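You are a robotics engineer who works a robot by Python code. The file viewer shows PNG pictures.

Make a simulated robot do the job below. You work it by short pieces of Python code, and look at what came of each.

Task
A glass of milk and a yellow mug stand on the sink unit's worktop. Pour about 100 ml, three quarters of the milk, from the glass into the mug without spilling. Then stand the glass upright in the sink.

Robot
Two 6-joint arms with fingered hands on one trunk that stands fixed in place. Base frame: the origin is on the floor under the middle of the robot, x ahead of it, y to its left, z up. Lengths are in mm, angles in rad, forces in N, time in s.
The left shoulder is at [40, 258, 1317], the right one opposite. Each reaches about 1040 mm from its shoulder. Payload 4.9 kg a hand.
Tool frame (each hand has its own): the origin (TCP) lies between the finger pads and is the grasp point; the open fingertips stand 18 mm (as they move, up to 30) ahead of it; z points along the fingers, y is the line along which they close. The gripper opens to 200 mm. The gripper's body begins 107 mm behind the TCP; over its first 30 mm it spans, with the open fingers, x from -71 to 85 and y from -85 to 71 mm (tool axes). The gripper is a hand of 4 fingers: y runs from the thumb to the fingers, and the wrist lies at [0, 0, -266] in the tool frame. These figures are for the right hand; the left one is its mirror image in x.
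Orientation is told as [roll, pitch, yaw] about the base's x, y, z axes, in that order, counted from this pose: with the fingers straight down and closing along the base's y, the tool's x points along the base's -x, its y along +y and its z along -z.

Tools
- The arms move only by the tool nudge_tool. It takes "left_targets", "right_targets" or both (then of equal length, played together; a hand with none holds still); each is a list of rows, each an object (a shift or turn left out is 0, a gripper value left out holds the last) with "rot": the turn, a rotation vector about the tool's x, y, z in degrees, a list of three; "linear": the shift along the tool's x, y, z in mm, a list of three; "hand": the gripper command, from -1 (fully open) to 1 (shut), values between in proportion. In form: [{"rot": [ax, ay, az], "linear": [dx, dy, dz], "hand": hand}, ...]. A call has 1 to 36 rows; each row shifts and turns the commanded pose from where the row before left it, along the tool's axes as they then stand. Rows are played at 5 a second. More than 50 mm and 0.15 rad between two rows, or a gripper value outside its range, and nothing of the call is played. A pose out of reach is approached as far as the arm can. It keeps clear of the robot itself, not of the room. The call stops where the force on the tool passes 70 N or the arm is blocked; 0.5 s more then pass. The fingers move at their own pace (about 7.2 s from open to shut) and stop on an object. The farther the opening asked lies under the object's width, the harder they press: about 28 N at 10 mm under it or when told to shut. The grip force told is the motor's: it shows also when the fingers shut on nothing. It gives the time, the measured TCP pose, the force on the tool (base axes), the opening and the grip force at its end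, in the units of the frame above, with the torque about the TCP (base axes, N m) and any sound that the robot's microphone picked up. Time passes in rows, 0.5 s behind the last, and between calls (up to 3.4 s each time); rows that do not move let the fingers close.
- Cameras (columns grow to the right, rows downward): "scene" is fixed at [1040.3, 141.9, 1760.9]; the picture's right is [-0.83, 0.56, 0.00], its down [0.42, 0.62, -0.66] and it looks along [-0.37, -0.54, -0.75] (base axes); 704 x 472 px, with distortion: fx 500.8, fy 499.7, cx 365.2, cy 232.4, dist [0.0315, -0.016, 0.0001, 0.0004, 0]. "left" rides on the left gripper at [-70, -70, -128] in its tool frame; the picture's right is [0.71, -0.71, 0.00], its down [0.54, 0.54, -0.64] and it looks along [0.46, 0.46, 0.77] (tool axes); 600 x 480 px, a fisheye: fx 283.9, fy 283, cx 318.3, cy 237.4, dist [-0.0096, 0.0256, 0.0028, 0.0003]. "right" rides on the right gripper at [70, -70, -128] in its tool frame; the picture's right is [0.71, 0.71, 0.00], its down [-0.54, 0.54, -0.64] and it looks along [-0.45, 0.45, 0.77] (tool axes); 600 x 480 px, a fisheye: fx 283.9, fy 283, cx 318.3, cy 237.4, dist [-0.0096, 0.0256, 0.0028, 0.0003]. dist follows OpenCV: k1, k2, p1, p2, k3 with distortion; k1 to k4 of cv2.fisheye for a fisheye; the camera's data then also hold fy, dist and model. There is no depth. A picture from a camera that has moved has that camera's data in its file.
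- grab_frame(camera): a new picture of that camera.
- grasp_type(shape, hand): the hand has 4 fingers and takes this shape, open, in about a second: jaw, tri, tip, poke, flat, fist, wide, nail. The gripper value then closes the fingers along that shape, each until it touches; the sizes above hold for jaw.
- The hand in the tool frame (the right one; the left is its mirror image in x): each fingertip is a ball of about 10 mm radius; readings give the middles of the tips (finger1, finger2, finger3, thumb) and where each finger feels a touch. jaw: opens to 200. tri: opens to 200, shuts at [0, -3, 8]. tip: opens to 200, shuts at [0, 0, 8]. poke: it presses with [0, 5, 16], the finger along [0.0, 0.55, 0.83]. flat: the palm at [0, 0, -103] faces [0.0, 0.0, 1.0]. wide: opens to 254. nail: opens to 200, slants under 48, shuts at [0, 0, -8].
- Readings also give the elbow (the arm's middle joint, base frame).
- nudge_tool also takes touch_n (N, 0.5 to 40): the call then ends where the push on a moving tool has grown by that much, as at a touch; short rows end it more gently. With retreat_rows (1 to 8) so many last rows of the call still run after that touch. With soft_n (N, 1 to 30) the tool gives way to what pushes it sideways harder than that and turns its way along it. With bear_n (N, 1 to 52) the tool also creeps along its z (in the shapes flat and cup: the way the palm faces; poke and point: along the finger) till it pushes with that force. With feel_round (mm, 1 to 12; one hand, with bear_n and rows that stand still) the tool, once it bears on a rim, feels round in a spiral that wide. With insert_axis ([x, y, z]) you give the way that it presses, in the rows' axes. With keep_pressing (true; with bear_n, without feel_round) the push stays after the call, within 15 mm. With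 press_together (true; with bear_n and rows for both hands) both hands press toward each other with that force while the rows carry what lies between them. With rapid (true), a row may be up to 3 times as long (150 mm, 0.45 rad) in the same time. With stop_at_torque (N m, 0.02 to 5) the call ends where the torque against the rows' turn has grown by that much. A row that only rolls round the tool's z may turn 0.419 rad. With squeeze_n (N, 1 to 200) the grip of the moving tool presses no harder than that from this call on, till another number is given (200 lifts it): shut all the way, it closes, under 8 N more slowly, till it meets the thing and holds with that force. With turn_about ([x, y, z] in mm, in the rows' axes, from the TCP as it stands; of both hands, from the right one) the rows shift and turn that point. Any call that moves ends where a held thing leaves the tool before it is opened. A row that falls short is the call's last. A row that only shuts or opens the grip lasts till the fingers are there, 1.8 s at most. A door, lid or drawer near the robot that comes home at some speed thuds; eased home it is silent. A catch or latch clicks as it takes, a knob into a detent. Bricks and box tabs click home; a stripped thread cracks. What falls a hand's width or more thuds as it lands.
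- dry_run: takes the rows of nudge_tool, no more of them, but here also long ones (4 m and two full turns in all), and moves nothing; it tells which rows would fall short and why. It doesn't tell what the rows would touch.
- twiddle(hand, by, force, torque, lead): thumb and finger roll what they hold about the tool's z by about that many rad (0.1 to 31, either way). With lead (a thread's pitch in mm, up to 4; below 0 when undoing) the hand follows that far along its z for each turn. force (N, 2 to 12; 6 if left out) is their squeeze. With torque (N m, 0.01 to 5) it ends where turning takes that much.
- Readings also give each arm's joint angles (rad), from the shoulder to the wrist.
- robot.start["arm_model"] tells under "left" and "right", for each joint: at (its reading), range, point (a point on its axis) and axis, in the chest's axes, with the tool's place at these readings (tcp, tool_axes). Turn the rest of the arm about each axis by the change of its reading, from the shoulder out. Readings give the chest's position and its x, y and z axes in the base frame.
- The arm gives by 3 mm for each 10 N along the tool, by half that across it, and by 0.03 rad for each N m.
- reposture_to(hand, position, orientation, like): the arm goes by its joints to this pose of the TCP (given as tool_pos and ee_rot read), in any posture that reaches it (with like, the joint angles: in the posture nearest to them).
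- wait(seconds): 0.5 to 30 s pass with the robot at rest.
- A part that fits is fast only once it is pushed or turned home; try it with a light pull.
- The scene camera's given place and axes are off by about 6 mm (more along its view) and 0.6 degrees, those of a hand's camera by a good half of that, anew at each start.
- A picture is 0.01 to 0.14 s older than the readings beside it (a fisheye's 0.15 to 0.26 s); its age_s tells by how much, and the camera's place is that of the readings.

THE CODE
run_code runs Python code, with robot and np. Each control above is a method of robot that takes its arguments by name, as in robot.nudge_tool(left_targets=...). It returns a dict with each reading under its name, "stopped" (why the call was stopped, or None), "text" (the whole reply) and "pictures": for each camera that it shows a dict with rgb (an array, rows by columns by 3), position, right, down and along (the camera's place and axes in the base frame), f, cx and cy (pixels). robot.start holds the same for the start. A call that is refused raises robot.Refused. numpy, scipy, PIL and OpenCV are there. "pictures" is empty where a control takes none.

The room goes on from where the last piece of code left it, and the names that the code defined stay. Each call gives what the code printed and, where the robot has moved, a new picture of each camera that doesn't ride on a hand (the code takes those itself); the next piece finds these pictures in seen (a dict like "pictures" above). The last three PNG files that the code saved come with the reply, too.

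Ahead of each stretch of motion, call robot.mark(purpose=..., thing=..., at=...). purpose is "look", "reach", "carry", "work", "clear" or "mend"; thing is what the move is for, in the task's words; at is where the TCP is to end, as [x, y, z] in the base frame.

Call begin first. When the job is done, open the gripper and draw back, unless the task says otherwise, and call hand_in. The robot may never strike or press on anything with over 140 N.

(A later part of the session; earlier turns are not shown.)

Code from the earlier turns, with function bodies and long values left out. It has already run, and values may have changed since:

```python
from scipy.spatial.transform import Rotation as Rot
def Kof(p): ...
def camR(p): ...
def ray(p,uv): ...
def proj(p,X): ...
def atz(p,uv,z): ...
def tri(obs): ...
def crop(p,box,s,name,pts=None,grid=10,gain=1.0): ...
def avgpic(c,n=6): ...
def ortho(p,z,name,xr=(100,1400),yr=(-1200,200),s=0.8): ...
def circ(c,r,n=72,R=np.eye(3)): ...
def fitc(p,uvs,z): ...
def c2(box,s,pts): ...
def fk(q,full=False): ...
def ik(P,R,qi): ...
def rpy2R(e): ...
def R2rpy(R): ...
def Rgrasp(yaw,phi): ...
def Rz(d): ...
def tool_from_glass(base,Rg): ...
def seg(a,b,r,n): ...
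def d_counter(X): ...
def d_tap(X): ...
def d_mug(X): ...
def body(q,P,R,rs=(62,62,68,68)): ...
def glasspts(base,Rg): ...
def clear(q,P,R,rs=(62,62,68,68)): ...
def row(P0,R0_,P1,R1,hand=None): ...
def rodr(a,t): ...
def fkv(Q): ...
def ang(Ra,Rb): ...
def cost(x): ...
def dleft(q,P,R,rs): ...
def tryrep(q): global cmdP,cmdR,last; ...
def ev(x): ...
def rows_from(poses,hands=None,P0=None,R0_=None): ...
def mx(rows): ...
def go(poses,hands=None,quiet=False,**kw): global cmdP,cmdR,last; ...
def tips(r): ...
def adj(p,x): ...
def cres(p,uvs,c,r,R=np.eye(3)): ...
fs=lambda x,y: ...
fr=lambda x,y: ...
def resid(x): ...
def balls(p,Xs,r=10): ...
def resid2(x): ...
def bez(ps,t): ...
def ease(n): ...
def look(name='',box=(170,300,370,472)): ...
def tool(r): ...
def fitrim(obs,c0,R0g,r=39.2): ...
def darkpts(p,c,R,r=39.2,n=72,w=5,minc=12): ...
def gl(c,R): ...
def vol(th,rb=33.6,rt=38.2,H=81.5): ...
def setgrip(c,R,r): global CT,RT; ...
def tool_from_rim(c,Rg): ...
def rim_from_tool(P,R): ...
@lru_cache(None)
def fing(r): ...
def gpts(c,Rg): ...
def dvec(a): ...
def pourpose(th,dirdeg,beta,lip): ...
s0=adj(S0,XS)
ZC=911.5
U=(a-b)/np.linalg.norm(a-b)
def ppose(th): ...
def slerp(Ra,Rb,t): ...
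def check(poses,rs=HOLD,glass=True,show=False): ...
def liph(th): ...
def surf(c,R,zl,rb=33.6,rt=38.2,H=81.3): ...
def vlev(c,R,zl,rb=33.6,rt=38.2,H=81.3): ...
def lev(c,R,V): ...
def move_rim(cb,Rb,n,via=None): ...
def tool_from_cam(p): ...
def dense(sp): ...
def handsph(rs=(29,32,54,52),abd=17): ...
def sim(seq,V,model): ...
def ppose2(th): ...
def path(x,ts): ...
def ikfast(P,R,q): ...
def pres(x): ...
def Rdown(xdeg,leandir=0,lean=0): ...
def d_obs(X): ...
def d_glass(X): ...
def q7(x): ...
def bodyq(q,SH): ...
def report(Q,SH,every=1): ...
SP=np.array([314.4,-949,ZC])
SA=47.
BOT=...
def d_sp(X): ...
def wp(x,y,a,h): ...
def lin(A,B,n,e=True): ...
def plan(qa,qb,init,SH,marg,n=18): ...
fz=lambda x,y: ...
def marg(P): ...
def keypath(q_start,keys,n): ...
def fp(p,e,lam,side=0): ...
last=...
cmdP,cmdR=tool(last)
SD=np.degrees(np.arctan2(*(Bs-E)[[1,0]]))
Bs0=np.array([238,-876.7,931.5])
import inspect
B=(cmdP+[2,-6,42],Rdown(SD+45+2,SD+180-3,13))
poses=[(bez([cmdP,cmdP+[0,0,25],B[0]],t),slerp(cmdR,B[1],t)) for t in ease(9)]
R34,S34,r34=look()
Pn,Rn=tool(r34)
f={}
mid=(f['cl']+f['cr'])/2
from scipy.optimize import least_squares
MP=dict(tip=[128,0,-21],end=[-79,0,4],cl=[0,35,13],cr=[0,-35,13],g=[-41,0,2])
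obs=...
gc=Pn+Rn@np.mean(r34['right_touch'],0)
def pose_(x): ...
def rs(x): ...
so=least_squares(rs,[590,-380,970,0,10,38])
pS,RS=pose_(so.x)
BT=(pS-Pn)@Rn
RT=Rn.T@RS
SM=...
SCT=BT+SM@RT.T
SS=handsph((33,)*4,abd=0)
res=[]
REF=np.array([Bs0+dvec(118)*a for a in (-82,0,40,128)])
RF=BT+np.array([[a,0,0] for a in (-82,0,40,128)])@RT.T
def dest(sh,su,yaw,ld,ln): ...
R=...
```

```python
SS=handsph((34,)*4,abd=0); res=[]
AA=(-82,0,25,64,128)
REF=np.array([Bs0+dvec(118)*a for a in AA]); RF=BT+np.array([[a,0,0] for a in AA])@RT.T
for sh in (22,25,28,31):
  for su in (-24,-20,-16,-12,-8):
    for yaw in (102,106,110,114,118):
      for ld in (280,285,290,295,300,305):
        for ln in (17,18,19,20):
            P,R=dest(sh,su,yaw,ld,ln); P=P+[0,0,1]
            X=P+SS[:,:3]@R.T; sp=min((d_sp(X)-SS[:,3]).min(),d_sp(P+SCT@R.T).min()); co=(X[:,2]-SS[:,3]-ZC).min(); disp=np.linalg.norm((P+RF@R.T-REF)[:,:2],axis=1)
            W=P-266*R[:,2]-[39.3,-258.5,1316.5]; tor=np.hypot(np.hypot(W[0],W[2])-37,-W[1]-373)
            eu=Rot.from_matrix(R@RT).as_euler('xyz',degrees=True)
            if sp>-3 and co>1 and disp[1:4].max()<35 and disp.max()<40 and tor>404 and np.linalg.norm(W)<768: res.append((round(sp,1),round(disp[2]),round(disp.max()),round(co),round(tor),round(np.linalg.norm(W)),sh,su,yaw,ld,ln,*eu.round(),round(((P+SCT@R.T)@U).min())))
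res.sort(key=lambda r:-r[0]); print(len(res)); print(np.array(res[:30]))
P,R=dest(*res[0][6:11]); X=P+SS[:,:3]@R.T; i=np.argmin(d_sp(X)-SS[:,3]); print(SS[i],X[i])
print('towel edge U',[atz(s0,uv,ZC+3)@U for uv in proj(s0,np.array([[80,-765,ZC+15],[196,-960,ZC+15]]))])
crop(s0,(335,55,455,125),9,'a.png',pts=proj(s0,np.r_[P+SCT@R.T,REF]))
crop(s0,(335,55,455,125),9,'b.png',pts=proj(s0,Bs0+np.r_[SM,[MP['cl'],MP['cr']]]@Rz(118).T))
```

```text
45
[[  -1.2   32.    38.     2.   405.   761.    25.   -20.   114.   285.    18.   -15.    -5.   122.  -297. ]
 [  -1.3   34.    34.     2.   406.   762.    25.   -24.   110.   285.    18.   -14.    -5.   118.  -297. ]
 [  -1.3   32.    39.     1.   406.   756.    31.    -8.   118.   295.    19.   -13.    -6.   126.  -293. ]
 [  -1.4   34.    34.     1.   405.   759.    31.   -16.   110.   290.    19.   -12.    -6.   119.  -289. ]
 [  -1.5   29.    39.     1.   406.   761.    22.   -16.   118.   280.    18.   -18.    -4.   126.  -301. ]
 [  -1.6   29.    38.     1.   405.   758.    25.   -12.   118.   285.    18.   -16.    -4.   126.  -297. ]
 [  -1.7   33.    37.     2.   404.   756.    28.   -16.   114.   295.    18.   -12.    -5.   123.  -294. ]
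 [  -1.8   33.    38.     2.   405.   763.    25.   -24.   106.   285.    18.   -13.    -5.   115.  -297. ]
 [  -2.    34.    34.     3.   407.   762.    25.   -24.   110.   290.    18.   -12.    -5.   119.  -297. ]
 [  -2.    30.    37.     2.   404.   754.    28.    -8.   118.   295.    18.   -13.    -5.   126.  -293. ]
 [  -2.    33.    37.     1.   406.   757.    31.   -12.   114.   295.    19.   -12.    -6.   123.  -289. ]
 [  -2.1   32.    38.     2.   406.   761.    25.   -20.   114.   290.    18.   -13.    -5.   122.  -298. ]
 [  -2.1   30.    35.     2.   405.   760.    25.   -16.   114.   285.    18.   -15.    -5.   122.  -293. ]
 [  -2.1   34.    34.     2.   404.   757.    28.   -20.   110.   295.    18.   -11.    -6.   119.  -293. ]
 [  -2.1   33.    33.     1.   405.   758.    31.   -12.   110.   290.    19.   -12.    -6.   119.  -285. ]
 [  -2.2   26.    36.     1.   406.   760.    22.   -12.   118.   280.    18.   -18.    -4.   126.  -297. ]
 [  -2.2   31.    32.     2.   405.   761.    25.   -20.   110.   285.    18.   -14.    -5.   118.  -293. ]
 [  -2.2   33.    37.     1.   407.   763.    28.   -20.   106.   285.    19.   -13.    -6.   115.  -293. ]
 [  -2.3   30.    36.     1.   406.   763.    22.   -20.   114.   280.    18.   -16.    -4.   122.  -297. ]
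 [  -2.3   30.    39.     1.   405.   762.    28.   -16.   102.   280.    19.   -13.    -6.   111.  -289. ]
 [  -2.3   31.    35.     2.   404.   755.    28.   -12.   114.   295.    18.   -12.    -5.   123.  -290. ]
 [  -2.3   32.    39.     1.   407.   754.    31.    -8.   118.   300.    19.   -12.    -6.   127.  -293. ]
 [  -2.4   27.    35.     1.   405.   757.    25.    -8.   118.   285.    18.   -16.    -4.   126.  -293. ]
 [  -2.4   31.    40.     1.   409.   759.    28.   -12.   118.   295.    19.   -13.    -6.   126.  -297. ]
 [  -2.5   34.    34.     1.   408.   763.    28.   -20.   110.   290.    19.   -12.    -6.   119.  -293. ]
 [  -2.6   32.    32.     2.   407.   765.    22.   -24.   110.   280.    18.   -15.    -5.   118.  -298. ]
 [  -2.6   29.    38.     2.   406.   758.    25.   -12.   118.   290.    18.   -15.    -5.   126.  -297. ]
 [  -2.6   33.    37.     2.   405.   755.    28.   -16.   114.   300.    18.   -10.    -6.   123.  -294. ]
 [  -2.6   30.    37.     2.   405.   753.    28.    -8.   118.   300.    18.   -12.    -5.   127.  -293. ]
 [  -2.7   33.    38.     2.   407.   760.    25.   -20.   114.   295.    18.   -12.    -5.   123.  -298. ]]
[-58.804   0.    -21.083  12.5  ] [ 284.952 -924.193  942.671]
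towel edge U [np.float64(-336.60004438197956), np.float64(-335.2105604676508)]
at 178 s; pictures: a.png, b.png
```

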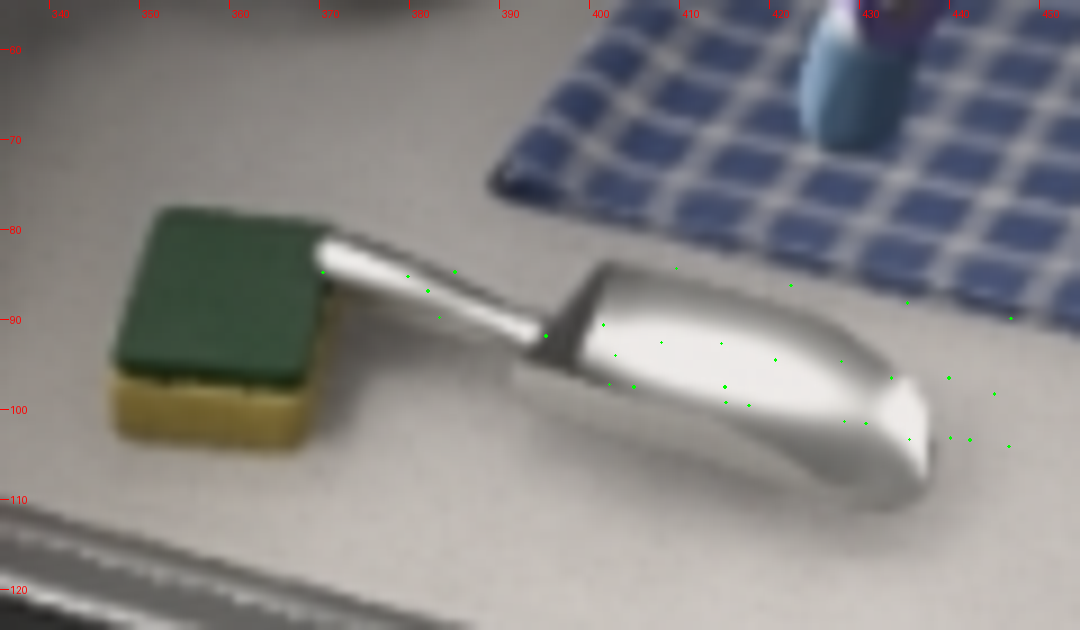

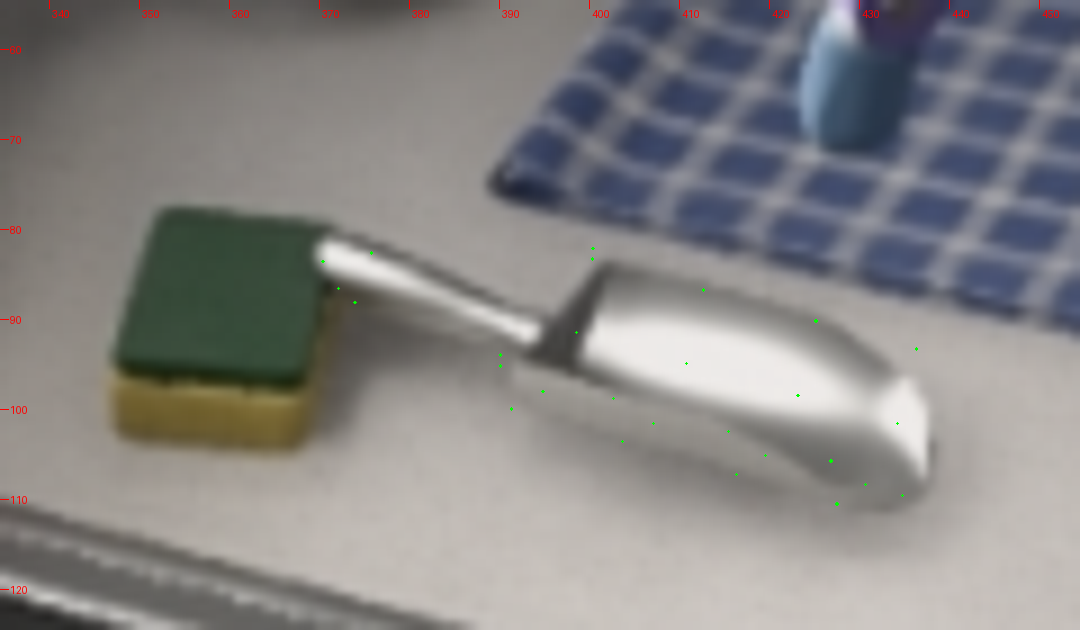

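```python
PD,RD=dest(27,-18,112,288,18.5); print(PD,Rot.from_matrix(RD@RT).as_euler('xyz',degrees=True))
qa,_=ik(cmdP,cmdR,np.array(last['right_joint angles']))
SH=np.r_[handsph((20,)*4,abd=0),np.c_[SCT,np.ones(len(SCT))*2]]
PA=PD+[0,6,32]
keys=[((505,-560,1012),Rdown(45+52,225,9)),((420,-720,1018),Rdown(45+80,285,9)),((305,-840,1005),Rdown(45+104,292,15)),(PA,Rdown(45+112,289,19))]
Q=keypath(qa,keys,34); OBS=BOT
report(Q,SH,2)
poses=[fk(q) for q in Q]
print([round((P+SCT@R.T)[:,2].min()-ZC) for P,R in poses]); print([round((d_sp(P+SH[:,:3]@R.T)-SH[:,3]).min()) for P,R in poses])
print(mx(rows_from(poses)),robot.dry_run(right_targets=rows_from(poses+[(PD,RD)]))['text'], ik(PD,RD,Q[-1]))
```

```text
[ 228.59  -896.272  932.823] [-13.581  -5.649 120.463]
key short (420, -720, 1018) 12.500800396660866
key short (305, -840, 1005) 15.229123129889116
key short [ 228.59  -890.272  964.823] 0.7333812708565542
[ 554. -406.  983.] [ 0.3   0.7   0.    1.91  1.8  -2.44  1.43] [41, 234, 223, 511, 106]
[ 549. -419.  982.] [ 0.29  0.75  0.    1.9   1.82 -2.39  1.37] [40, 223, 217, 499, 112]
[ 540. -443.  983.] [ 0.26  0.85  0.    1.88  1.85 -2.3   1.27] [39, 202, 208, 479, 125]
[ 529. -475.  988.] [ 0.21  0.99  0.    1.85  1.9  -2.18  1.11] [42, 175, 200, 454, 145]
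[ 518. -512.  999.] [ 0.16  1.15  0.    1.81  1.96 -2.04  0.92] [50, 146, 194, 423, 170]
[ 507. -553. 1010.] [ 0.1   1.31  0.    1.75  2.04 -1.93  0.7 ] [58, 118, 194, 384, 200]
[ 493. -597. 1017.] [ 0.04  1.43  0.    1.66  2.13 -1.86  0.45] [61, 95, 195, 341, 240]
[ 472. -644. 1018.] [-0.02  1.51  0.    1.54  2.23 -1.86  0.18] [60, 85, 200, 296, 292]
[ 446. -694. 1017.] [-0.07  1.56  0.    1.4   2.32 -1.9  -0.09] [62, 84, 217, 241, 354]
[ 415. -744. 1018.] [-0.1   1.58  0.    1.25  2.39 -1.97 -0.36] [69, 108, 252, 186, 424]
[ 382. -790. 1019.] [-0.12  1.58  0.    1.1   2.44 -2.03 -0.62] [77, 151, 299, 139, 494]
[ 346. -825. 1014.] [-0.14  1.57  0.    0.96  2.48 -2.08 -0.85] [74, 199, 345, 108, 559]
[ 312. -849. 1003.] [-0.19  1.57  0.    0.85  2.53 -2.1  -1.05] [64, 244, 383, 97, 614]
[ 282. -865.  989.] [-0.27  1.57  0.    0.76  2.58 -2.08 -1.22] [51, 281, 408, 98, 651]
[ 257. -876.  977.] [-0.34  1.57  0.    0.7   2.63 -2.05 -1.35] [39, 311, 428, 99, 678]
[ 240. -885.  969.] [-0.4   1.57  0.    0.65  2.66 -2.03 -1.44] [31, 332, 444, 105, 698]
[ 230. -890.  965.] [-0.43  1.57  0.    0.63  2.68 -2.02 -1.49] [28, 344, 453, 109, 709]
min counter,tap,glass,obs,mug [ 27  82 193  97 106]
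[46, 46, 45, 44, 44, 44, 47, 50, 55, 59, 63, 66, 66, 66, 65, 66, 67, 70, 74, 78, 82, 81, 79, 75, 69, 62, 56, 50, 44, 40, 36, 34, 33, 32]
[461, 456, 448, 437, 425, 410, 395, 379, 364, 348, 334, 318, 302, 282, 255, 228, 201, 176, 153, 130, 110, 93, 80, 65, 53, 44, 40, 37, 34, 32, 32, 31, 31, 32]
(np.float64(29.5), np.float64(0.081)) every row is in reach
right fingertips at the last pose, as now bent (base frame): [[214.0, -895.0, 932.0], [240.0, -882.0, 933.0], [251.0, -899.0, 925.0], [223.0, -913.0, 923.0]] (array([ 0.059,  1.373,  0.   ,  0.534,  2.253, -2.171, -1.429]), np.float64(1.9686405118579492e-05))
at 178 s; pictures: scene
```

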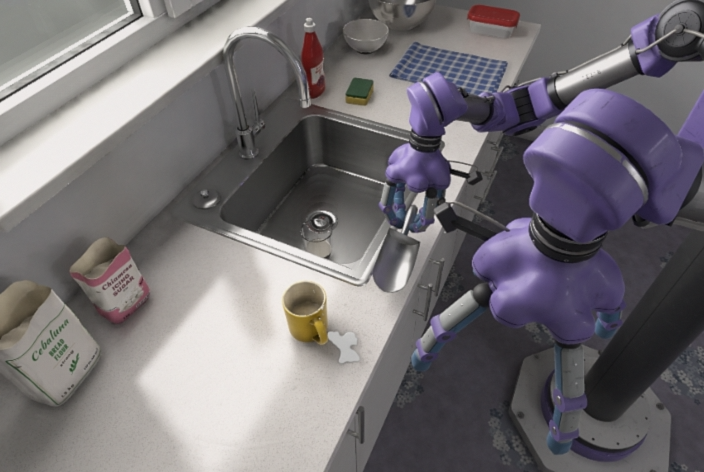

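```python
from scipy.special import comb
PD,RD=dest(27,-18,112,288,19); PD=PD+[0,0,1.5]
qd,e=ik(PD,RD,[0.1,1.3,0,.53,2.2,-2.2,-1.4]); print(PD,qd,e)
idx=[0,1,3,4,5,6]; nc=5; T=np.linspace(0,1,41)
def BZ(T,n): return np.array([[comb(n,k)*t**k*(1-t)**(n-k) for k in range(n+1)] for t in T])
def path(x,T=T):
    C=np.linspace(qa,qd,nc+2); C[1:-1][:,idx]+=x.reshape(nc,6); return BZ(T,nc+1)@C
def cost(x):
    Q=path(x); o=[]; PS=[]
    for q in Q:
        P,R,X,rad=bodyq(q,SH); d=np.linalg.norm((P-PD)[:2]); PS.append(np.r_[P,(P+R@SCT[20])*.5])
        low=(X[:,2]-rad).min()-ZC
        o+=[max(0,q[1]-1.385)*600,max(0,min(42,d*.5)-low),max(0,55-(d_tap(X)-rad).min()),max(0,50-(d_obs(X)-rad).min()),max(0,min(22,6+d*.3)-(d_sp(X)-rad).min()),max(0,.42-q[3])*300,max(0,abs(q[5])-2.7)*300,max(0,np.degrees(np.arccos(-R[2,2]))-21)*2]
    return np.r_[o,np.diff(Q,2,axis=0).ravel()*150,np.diff(PS,2,axis=0).ravel()*.8,np.diff(PS,axis=0).ravel()*.15]
so=least_squares(cost,np.zeros(nc*6),max_nfev=30); xo=so.x
Q=path(xo); report(Q,SH,2); poses=[fk(q) for q in Q]
print([round((P+SCT@R.T)[:,2].min()-ZC) for P,R in poses]); print([round((d_sp(P+SH[:,:3]@R.T)-SH[:,3]).min()) for P,R in poses])
print([tuple(Rot.from_matrix(R@RT).as_euler('xyz',degrees=True).round().astype(int).tolist()) for P,R in poses[::2]])
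```

```text
[ 228.593 -896.279  933.961] [ 0.138  1.352  0.     0.503  2.201 -2.215 -1.419] 8.0544518981219e-07
[ 555. -404.  983.] [ 0.3   0.69  0.    1.91  1.8  -2.45  1.44] [41, 236, 224, 512, 105]
[ 544. -433.  988.] [ 0.3   0.78  0.    1.87  1.89 -2.44  1.32] [40, 208, 214, 489, 125]
[ 531. -462.  992.] [ 0.3   0.87  0.    1.83  1.98 -2.44  1.2 ] [39, 181, 208, 469, 148]
[ 518. -490.  995.] [ 0.29  0.95  0.    1.78  2.07 -2.44  1.07] [39, 156, 204, 447, 173]
[ 504. -518.  998.] [ 0.28  1.02  0.    1.72  2.14 -2.44  0.95] [40, 133, 199, 419, 201]
[ 489. -546. 1000.] [ 0.26  1.09  0.    1.67  2.21 -2.44  0.82] [41, 110, 198, 391, 230]
[ 474. -573. 1000.] [ 0.24  1.14  0.    1.61  2.26 -2.45  0.69] [43, 90, 200, 362, 261]
[ 459. -601. 1000.] [ 0.22  1.19  0.    1.54  2.31 -2.46  0.56] [45, 75, 205, 330, 293]
[ 443. -629.  999.] [ 0.2   1.23  0.    1.48  2.35 -2.46  0.42] [47, 65, 214, 299, 326]
[ 427. -656.  998.] [ 0.18  1.27  0.    1.41  2.38 -2.47  0.28] [50, 64, 226, 268, 361]
[ 411. -683.  997.] [ 0.16  1.3   0.    1.34  2.4  -2.48  0.14] [52, 70, 242, 238, 396]
[ 394. -710.  995.] [ 0.14  1.33  0.    1.27  2.41 -2.48 -0.  ] [55, 84, 260, 209, 432]
[ 376. -736.  994.] [ 0.12  1.35  0.    1.2   2.41 -2.48 -0.15] [56, 104, 277, 182, 468]
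[ 358. -762.  992.] [ 0.11  1.36  0.    1.12  2.41 -2.48 -0.3 ] [52, 129, 297, 157, 504]
[ 340. -786.  989.] [ 0.1   1.38  0.    1.04  2.4  -2.47 -0.46] [50, 157, 318, 136, 540]
[ 321. -809.  985.] [ 0.1   1.38  0.    0.96  2.38 -2.45 -0.61] [47, 187, 340, 115, 574]
[ 302. -830.  979.] [ 0.1   1.39  0.    0.87  2.36 -2.42 -0.77] [42, 220, 363, 95, 604]
[ 283. -849.  972.] [ 0.1   1.38  0.    0.78  2.33 -2.39 -0.93] [35, 254, 385, 83, 634]
[ 264. -867.  961.] [ 0.11  1.38  0.    0.69  2.29 -2.34 -1.09] [25, 289, 406, 79, 662]
[ 246. -882.  949.] [ 0.12  1.37  0.    0.59  2.25 -2.28 -1.26] [12, 322, 426, 85, 689]
[ 229. -896.  934.] [ 0.14  1.35  0.    0.5   2.2  -2.22 -1.42] [-4, 351, 445, 99, 714]
min counter,tap,glass,obs,mug [ -4  63 198  79 105]
[46, 46, 45, 44, 44, 44, 44, 44, 45, 45, 46, 47, 48, 49, 50, 51, 52, 53, 55, 56, 57, 59, 59, 58, 58, 58, 57, 56, 55, 54, 52, 50, 47, 44, 40, 35, 30, 24, 17, 9, 1]
[463, 450, 437, 424, 411, 399, 386, 373, 361, 348, 335, 322, 310, 297, 281, 265, 249, 234, 218, 203, 188, 174, 160, 146, 134, 121, 109, 97, 86, 74, 63, 52, 43, 37, 30, 23, 19, 16, 13, 9, 6]
[(-13, 0, 41), (-12, 2, 47), (-10, 4, 53), (-9, 5, 59), (-6, 6, 64), (-4, 6, 70), (-2, 5, 74), (0, 4, 79), (1, 3, 83), (2, 2, 88), (3, 1, 92), (3, -1, 96), (3, -2, 100), (2, -4, 103), (1, -5, 106), (-1, -7, 110), (-3, -8, 112), (-5, -8, 115), (-8, -8, 117), (-11, -7, 119), (-14, -6, 120)]
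at 178 s; pictures: none, as the robot has not moved
```

```python
Q=path(xo,np.array(ease(35))*0.94); poses=[fk(q) for q in Q]
tx=robot.dry_run(right_targets=rows_from(poses))['text']; print(tx,mx(rows_from(poses)))
if tx.startswith('every row'):
    robot.mark(purpose='mend',thing='scoop, to put it back',at=PD.tolist())
    r=go(poses+[poses[-1]])
R35,S35,r35=look(); P_,R_=tool(r35)
crop(R35,(0,0,600,480),2,'a.png',grid=50,pts=proj(R35,P_+SCT@R_.T)); crop(S35,(335,45,465,125),9,'c.png',grid=10,pts=proj(S35,P_+SCT@R_.T))
```

```text
every row is in reach
right fingertips at the last pose, as now bent (base frame): [[234.0, -877.0, 952.0], [261.0, -865.0, 951.0], [270.0, -883.0, 942.0], [242.0, -896.0, 943.0]] (np.float64(25.7), np.float64(0.066))
time: 185.8
right_tool_pos: [251.2, -882.3, 952.8]
right_ee_rot: [0.225, 0.268, -0.411]
right_wrist_force: [-1.2, 0.0, -1.7]
right_ft_torque: [-0.06, 0.0, 0.0]
right_gripper_width: 28.2
right_finger_force: 20.0
right_shape: jaw
right_fingertips: [[17.1, -4.0, 4.6], [-2.8, 18.2, 5.2], [-19.9, 4.5, 5.7], [-0.1, -19.8, 6.0]]
right_touch: [[12.5, 0.7, 5.6], [0.0, 13.1, 5.9], [-15.6, 1.6, 3.8], [-3.9, -15.1, 4.1]]
right_joint angles: [0.192, 1.347, 0.0, 0.583, 2.204, -2.325, -1.222]
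right_elbow: [89.8, -618.9, 1241.2]
right joints allow a turn about the tool's z of: [4.189, -1.745]
stopped None err [ 1.652 -2.998  1.459] [-0.052 -0.216 -0.068]
at 186 s; pictures: scene, a.png, c.png
```

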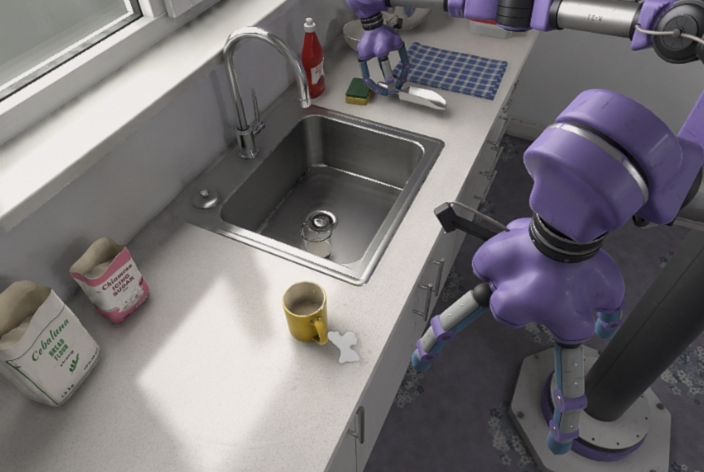

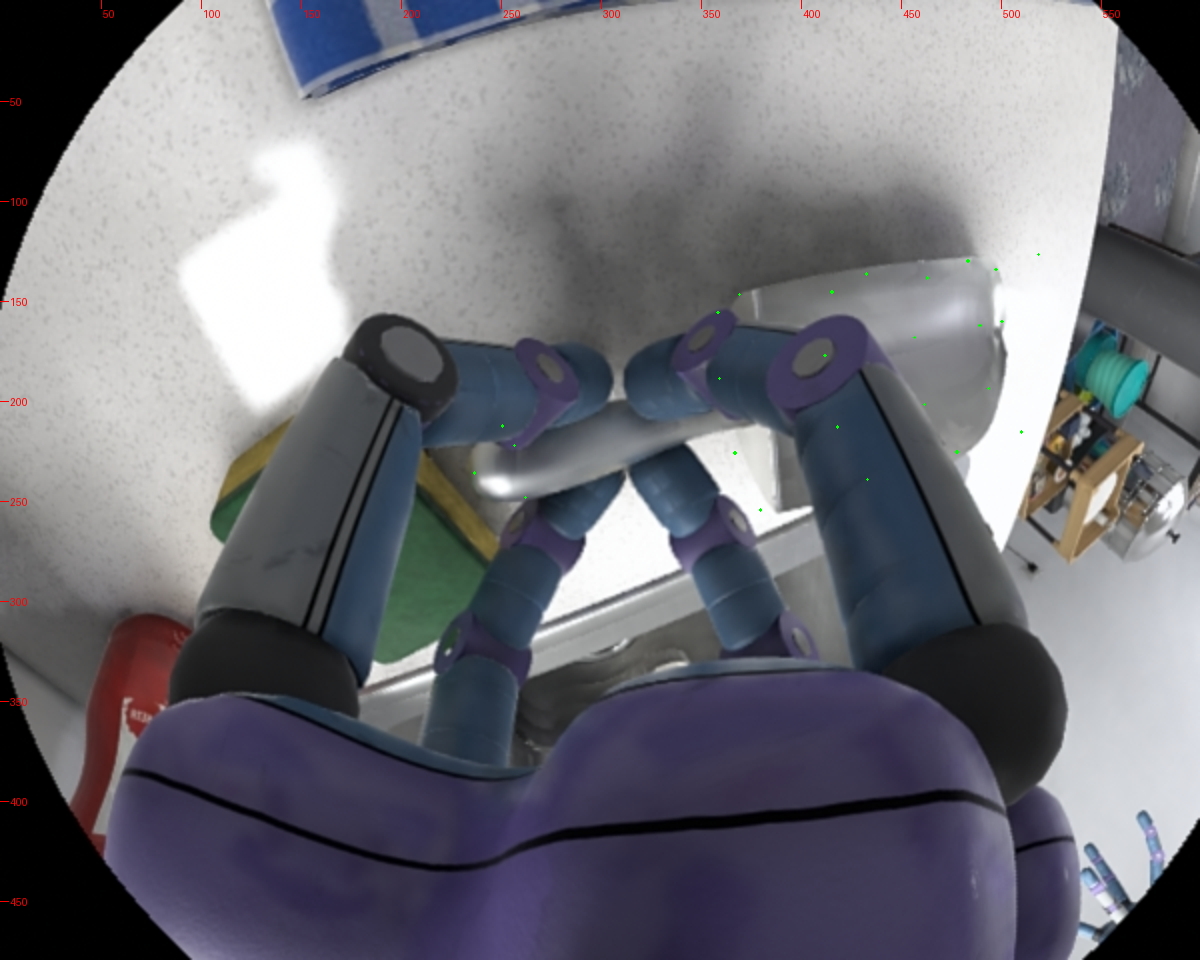

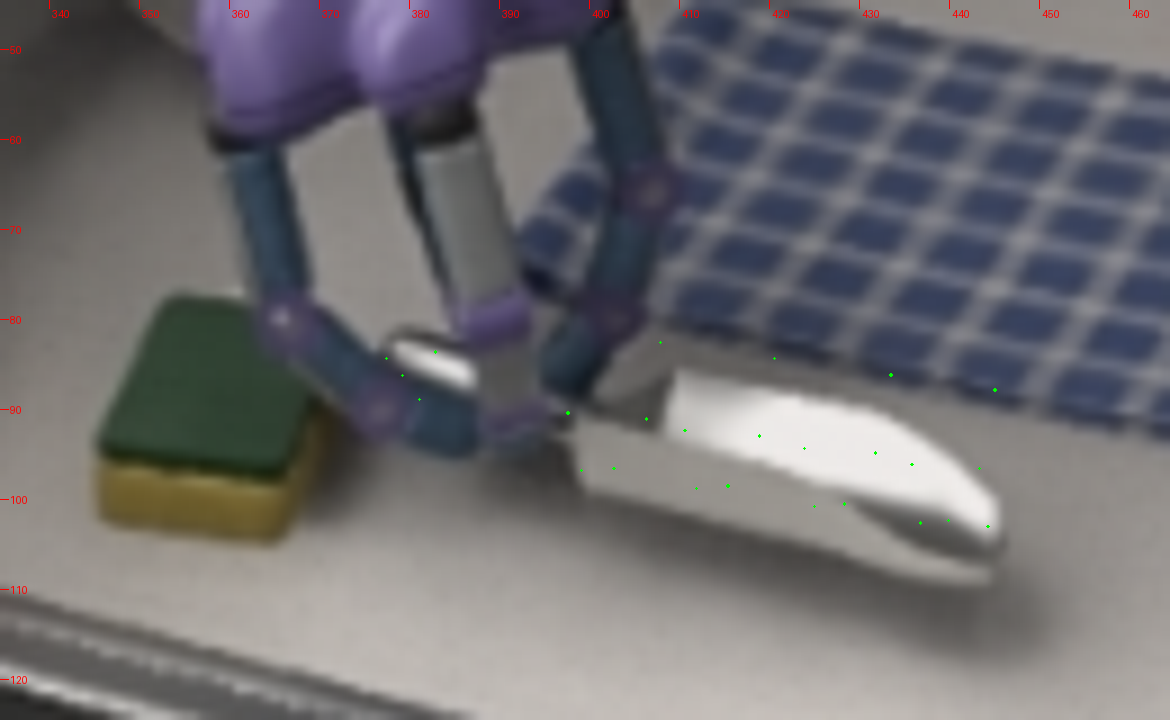

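```python
bx=np.array([SP+Rz(SA)@[a,b,h] for h in (0,28) for a in np.linspace(-47,47,6) for b in (-30.5,30.5)])
crop(R35,(90,180,310,350),5,'a.png',grid=20,pts=proj(R35,bx))
for uv in ((210,238),(225,258),(241,280)): X=atz(R35,uv,ZC+23); print(X,(X-SP)@Rz(SA))
for uv in ((215,226),(231,246),(248,268)): X=atz(R35,uv,ZC+2); print(X,(X-SP)@Rz(SA))
SS=handsph((34,)*4,abd=0)
for sh,su in ((27,-18),(25,-16),(24,-14)):
    P,R=dest(sh,su,112,288,18.5); P=P+[0,0,2]; X=P+SS[:,:3]@R.T; print(P,(d_sp(X)-SS[:,3]).min(),np.linalg.norm((P+RF@R.T-REF)[:,:2],axis=1),ik(P,R,qd))
```

```text
[ 282.63  -933.887  934.5  ] [-10.614  33.542  23.   ]
[ 297.954 -922.122  934.5  ] [ 8.442 30.359 23.   ]
[ 317.572 -907.934  934.5  ] [32.197 25.687 23.   ]
[ 287.069 -928.996  913.5  ] [-4.01  33.631  2.   ]
[ 303.389 -914.914  913.5  ] [17.42  31.299  2.   ]
[ 324.134 -898.034  913.5  ] [43.913 27.64   2.   ]
[ 228.59  -896.272  934.823] -1.0939578812016926 [30.39  31.816 32.316 33.15  34.653] (array([ 0.047,  1.378,  0.   ,  0.539,  2.265, -2.17 , -1.427]), np.float64(3.7018240890216242e-06))
[ 231.254 -897.026  934.823] -3.141349490067551 [27.766 29.112 29.594 30.408 31.89 ] (array([ 0.117,  1.359,  0.   ,  0.518,  2.211, -2.198, -1.419]), np.float64(8.626365788628132e-07))
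[ 233.449 -896.897  934.823] -4.336647059811845 [26.085 27.274 27.716 28.473 29.881] (array([ 0.149,  1.35 ,  0.   ,  0.51 ,  2.187, -2.209, -1.414]), np.float64(3.2894878194957726e-07))
at 186 s; pictures: a.png
```

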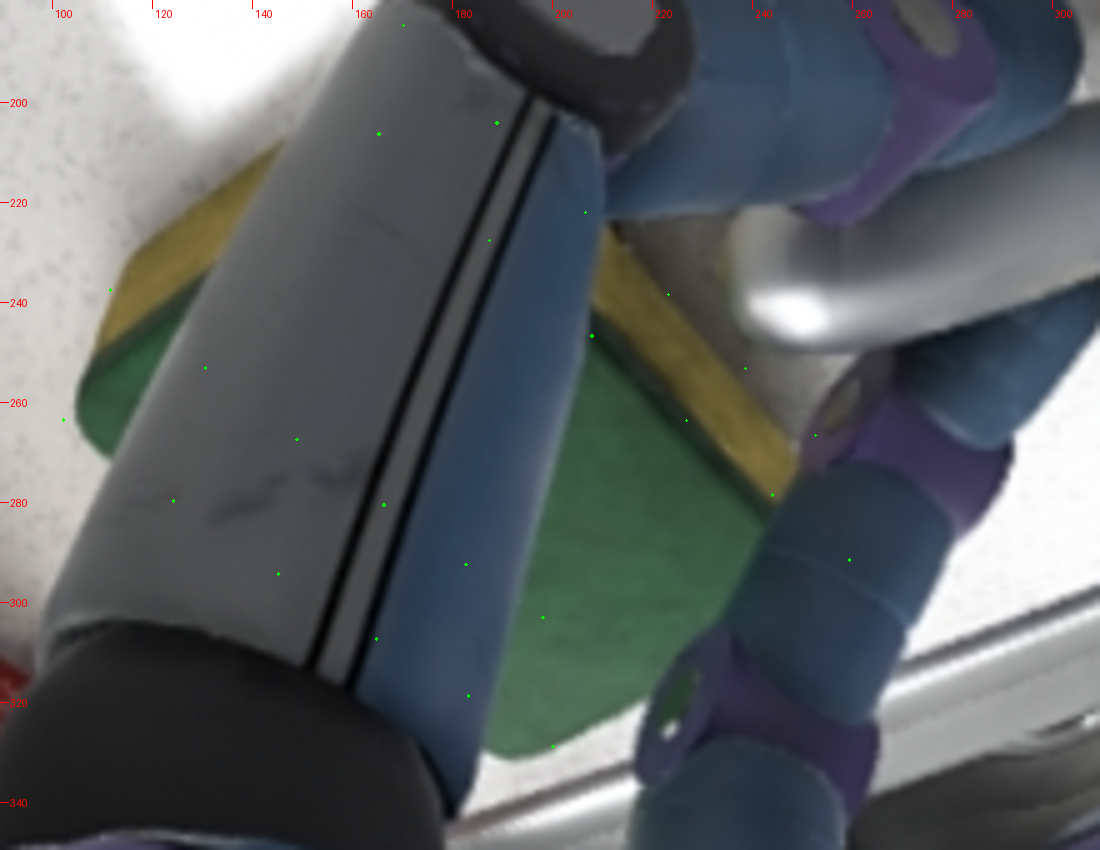

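```python
PD,RD=dest(27,-18,112,288,18.5); PD=PD+[0,0,1.5]
cmdP=(cmdP+2*tool(r35)[0])/3
poses=[(bez([cmdP,PD+[4,3,9],PD],t),slerp(cmdR,RD,min(1,t*1.15))) for t in ease(12)]
tx=robot.dry_run(right_targets=rows_from(poses))['text']; print(tx,[ik(P,R,qd)[0][1].round(2) for P,R in poses])
if tx.startswith('every row'):
    robot.mark(purpose='mend',thing='scoop, to put it back',at=PD.tolist())
    r=go(poses+[poses[-1]]*2,touch_n=3)
R36,S36,r36=look(); P_,R_=tool(r36); print(tips(r36))
crop(R36,(0,0,600,480),2,'a.png',grid=50,pts=proj(R36,P_+SCT@R_.T)); crop(S36,(335,45,465,125),9,'c.png',grid=10,pts=proj(S36,P_+SCT@R_.T))
```

```text
every row is in reach
right fingertips at the last pose, as now bent (base frame): [[212.0, -893.0, 933.0], [239.0, -880.0, 933.0], [249.0, -897.0, 926.0], [221.0, -911.0, 924.0]] [np.float64(1.35), np.float64(1.35), np.float64(1.36), np.float64(1.36), np.float64(1.37), np.float64(1.37), np.float64(1.38), np.float64(1.38), np.float64(1.39), np.float64(1.38), np.float64(1.38), np.float64(1.38)]
time: 189.0
right_tool_pos: [228.4, -896.4, 936.6]
right_ee_rot: [0.252, 0.208, -0.374]
right_wrist_force: [0.5, 0.7, 0.8]
right_mean force: [0.18, -0.48, 1.51]
right_ft_torque: [0.0, -0.01, -0.05]
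right_gripper_width: 28.2
right_finger_force: 20.3
right_shape: jaw
right_fingertips: [[17.1, -4.0, 4.6], [-2.8, 18.2, 5.2], [-19.9, 4.5, 5.7], [-0.1, -19.8, 6.0]]
right_touch: [[12.1, 0.2, 6.3], [0.2, 13.0, 5.6], [-15.6, 1.4, 2.3], [-3.6, -15.2, 4.7]]
right_joint angles: [0.063, 1.375, 0.0, 0.531, 2.257, -2.175, -1.433]
right_elbow: [76.3, -621.9, 1248.0]
right joints allow a turn about the tool's z of: [4.363, -1.571]
stopped in row 14 (right hand): the force on the tool changed by as much as was asked; the commanded pose now lies on the row's line, as far along as the tool got
stopped stopped in row 14 (right hand): the force on the tool changed by as much as was asked; the commanded pose now lies on the row's line, as far along as the tool got err [-0.19  -0.128  2.277] [ 0.207 -0.186  0.017]
[[ 210.781 -892.414  934.797]
 [ 237.767 -879.75   935.535]
 [ 247.791 -897.802  928.187]
 [ 219.966 -912.081  926.064]]
at 189 s; pictures: scene, a.png, c.png
```

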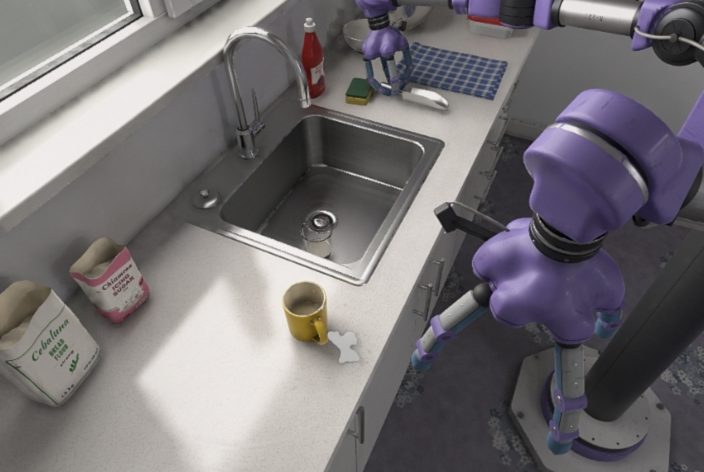

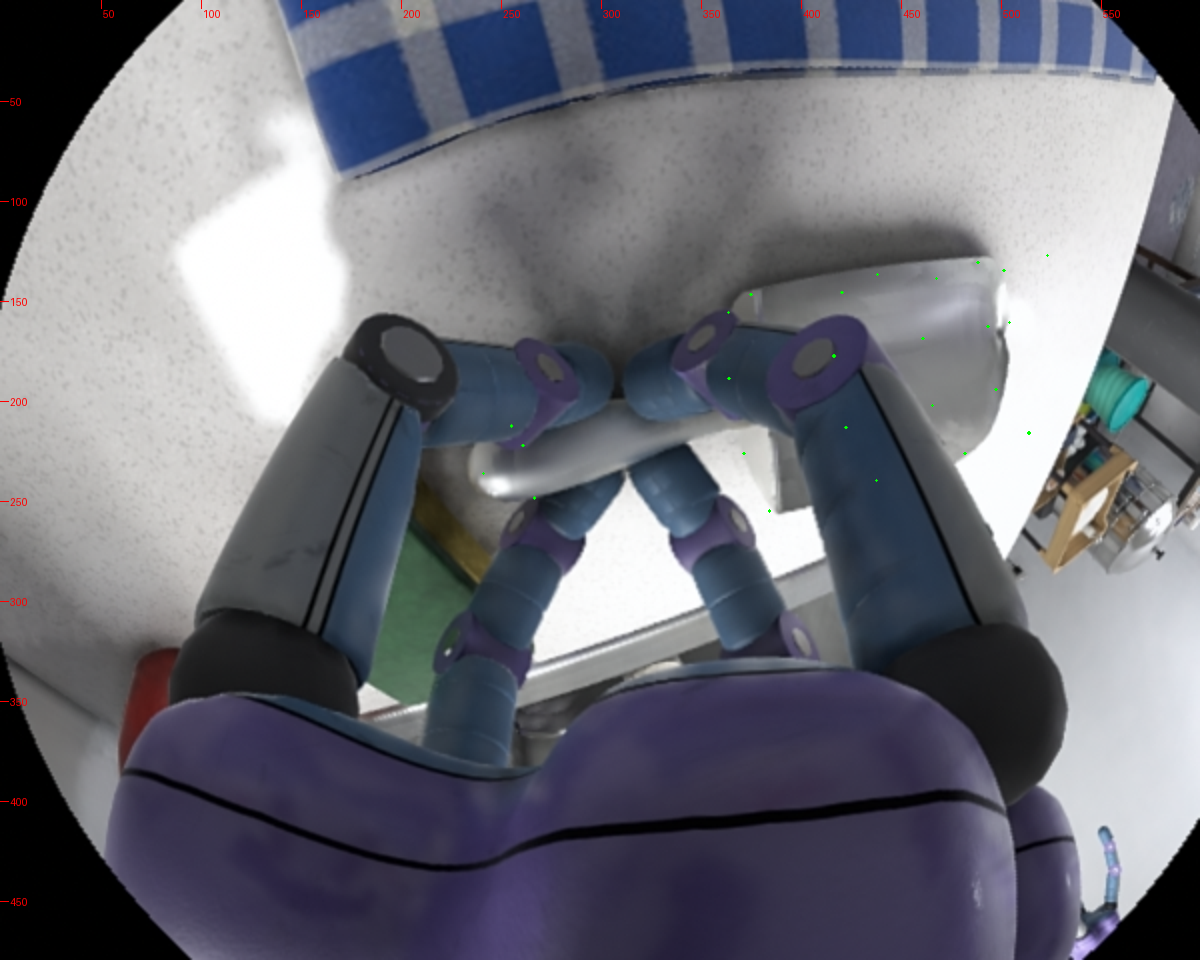

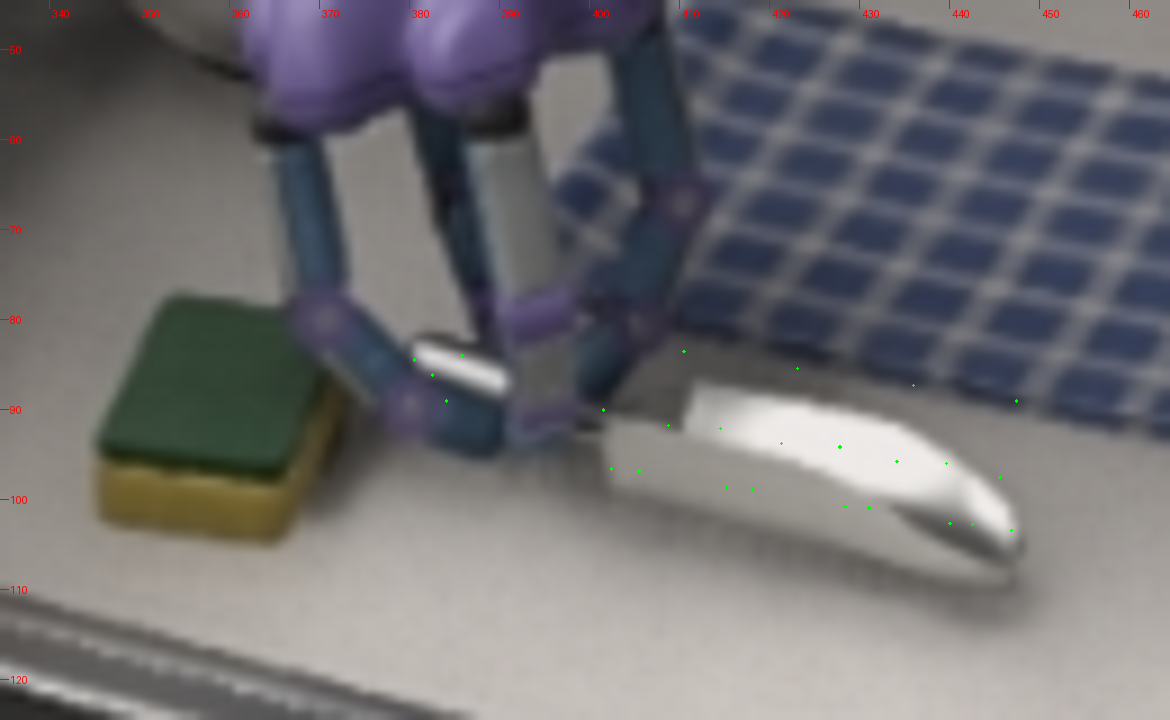

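```python
robot.mark(purpose='mend',thing='scoop, to let go of it at its place',at=cmdP.tolist())
r=go([(cmdP,cmdR)]*3,0.52,squeeze_n=200)
R37,S37,r37=look(); P_,R_=tool(r37); print(tips(r37))
crop(R37,(0,0,600,480),2,'a.png',grid=50); crop(S37,(335,45,465,125),9,'c.png',grid=10)
```

```text
time: 190.8
right_tool_pos: [229.1, -897.3, 936.2]
right_ee_rot: [0.248, 0.204, -0.372]
right_wrist_force: [1.0, 1.5, 5.0]
right_mean force: [0.5, 0.87, 2.31]
right_ft_torque: [-0.08, 0.06, 0.01]
right_gripper_width: 48.6
right_finger_force: 0.0
right_shape: jaw
right_fingertips: [[34.2, 0.8, 7.8], [0.4, 33.7, 7.8], [-34.0, 0.3, 7.4], [-0.3, -32.9, 8.4]]
right_touch: [-, -, -, [-6.7, -34.4, 18.8]]
right_joint angles: [0.059, 1.377, 0.0, 0.534, 2.258, -2.175, -1.431]
right_elbow: [75.6, -622.8, 1246.8]
right joints allow a turn about the tool's z of: [4.363, -1.571]
stopped None err [ 0.7 -0.9 -0.4] [-0.292 -0.132  0.161]
[[ 197.488 -882.078  935.916]
 [ 241.44  -864.992  936.977]
 [ 259.544 -906.916  922.359]
 [ 215.47  -924.004  920.257]]
at 191 s; pictures: scene, a.png, c.png
```

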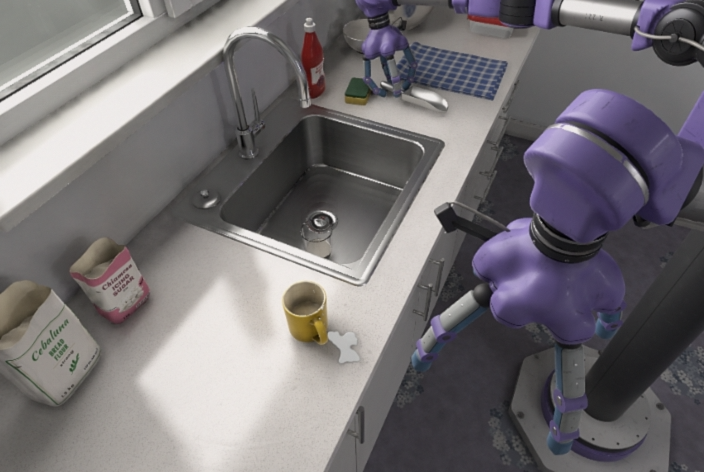

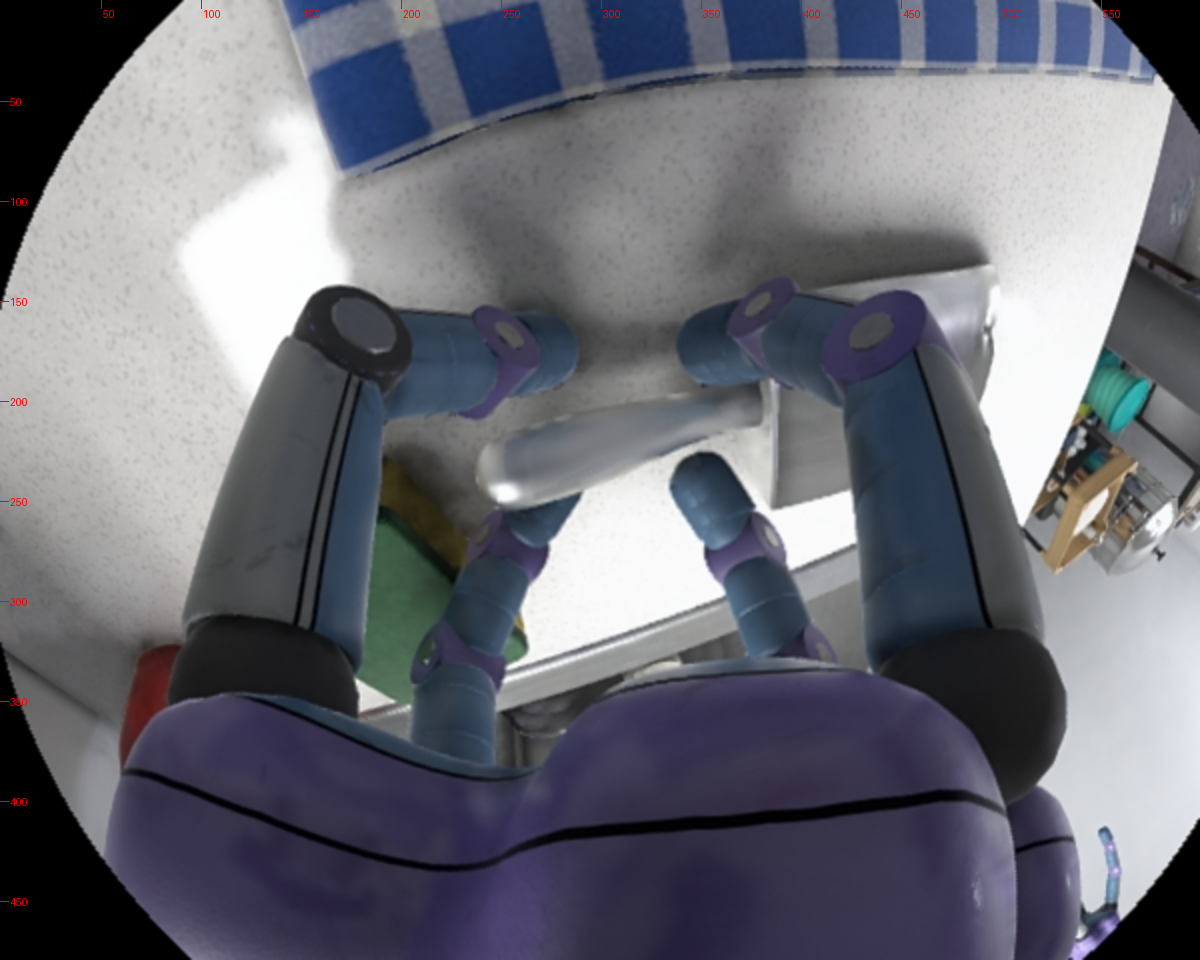

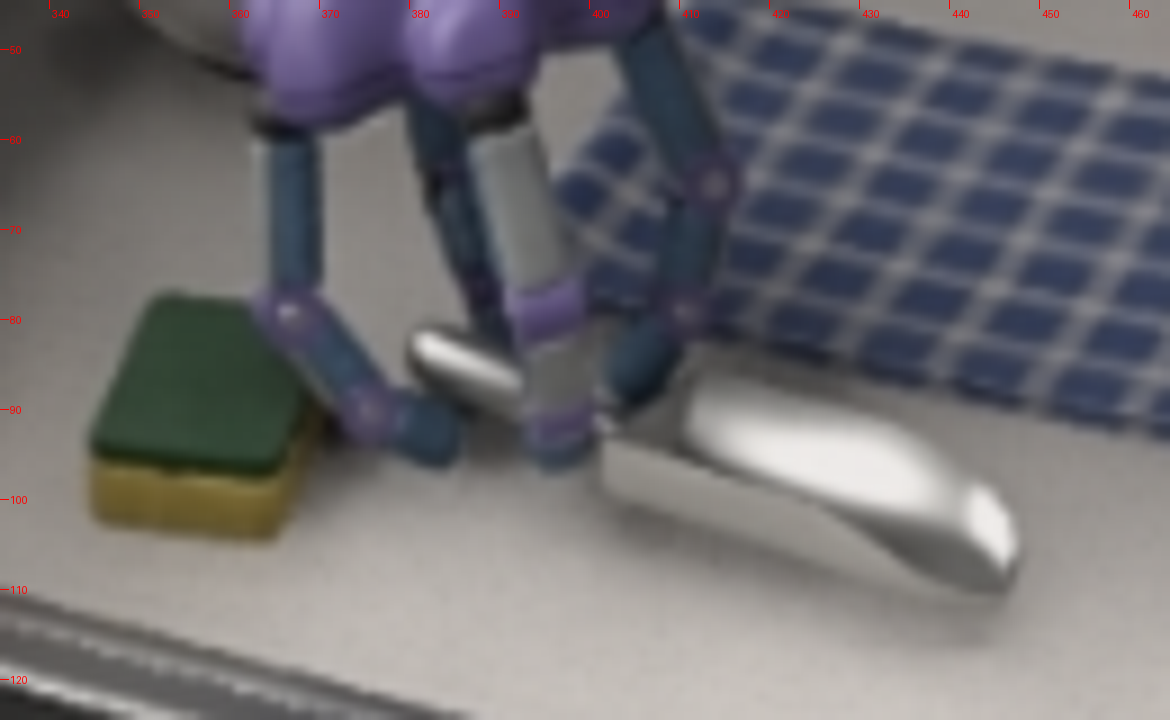

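```python
En,e=tri([(R37,(239,234)),(S37,(380.5,83.5))]); print(En,e)
Bn=atz(R37,(383,202),933); En2=atz(R37,(239,234),937); Mn=atz(R37,(290,222.5),935.5); print(Bn,En2,Mn,np.linalg.norm(En2-Bn),proj(S37,[Bn,En2]))
yn=np.degrees(np.arctan2(*(Bn-En2)[[1,0]])); print('yaw',yn,'shift',Bn-Bs0,np.linalg.norm((Bn-Bs0)[:2]))
F=np.c_[dvec(yn),dvec(yn+90),[0,0,1]]; print((tips(r37)-Bn*[1,1,0])@F,(Mn-Bn)@F,(En-Bn)@F)
for a_,b_,z in (((437.3,108),(447,108),915),((369,82.3),(380.8,82.5),940),((391.7,94.7),(401.3,93.3),945)):
    d=atz(S37,b_,z)-atz(s0,a_,z); print('disp',d,np.linalg.norm(d))
print(s0['position'],S37['position'])
```

```text
[ 249.696 -934.168  933.778] [0.3, 0.3]
[ 212.509 -850.531  933.   ] [ 246.964 -934.871  937.   ] [ 236.086 -907.269  935.5  ] 91.1944782493438 [[407.482  92.713]
 [381.221  82.188]]
yaw 112.22148644274064 shift [-25.491  26.169   1.5  ] 36.53274649249408
[[-23.524  25.836 935.916]
 [-24.328 -21.313 936.977]
 [-69.986 -22.218 922.359]
 [-69.136  25.045 920.257]] [-61.441  -0.369   2.5  ] [-91.489  -2.795   0.778]
disp [-22.96   15.976   0.   ] 27.97119714200985
disp [-28.301  20.903   0.   ] 35.18345053066375
disp [-26.996  10.03    0.   ] 28.79901552752434
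[1038.366  141.469 1761.606] [1038.366  141.469 1761.606]
at 191 s; pictures: none, as the robot has not moved
```

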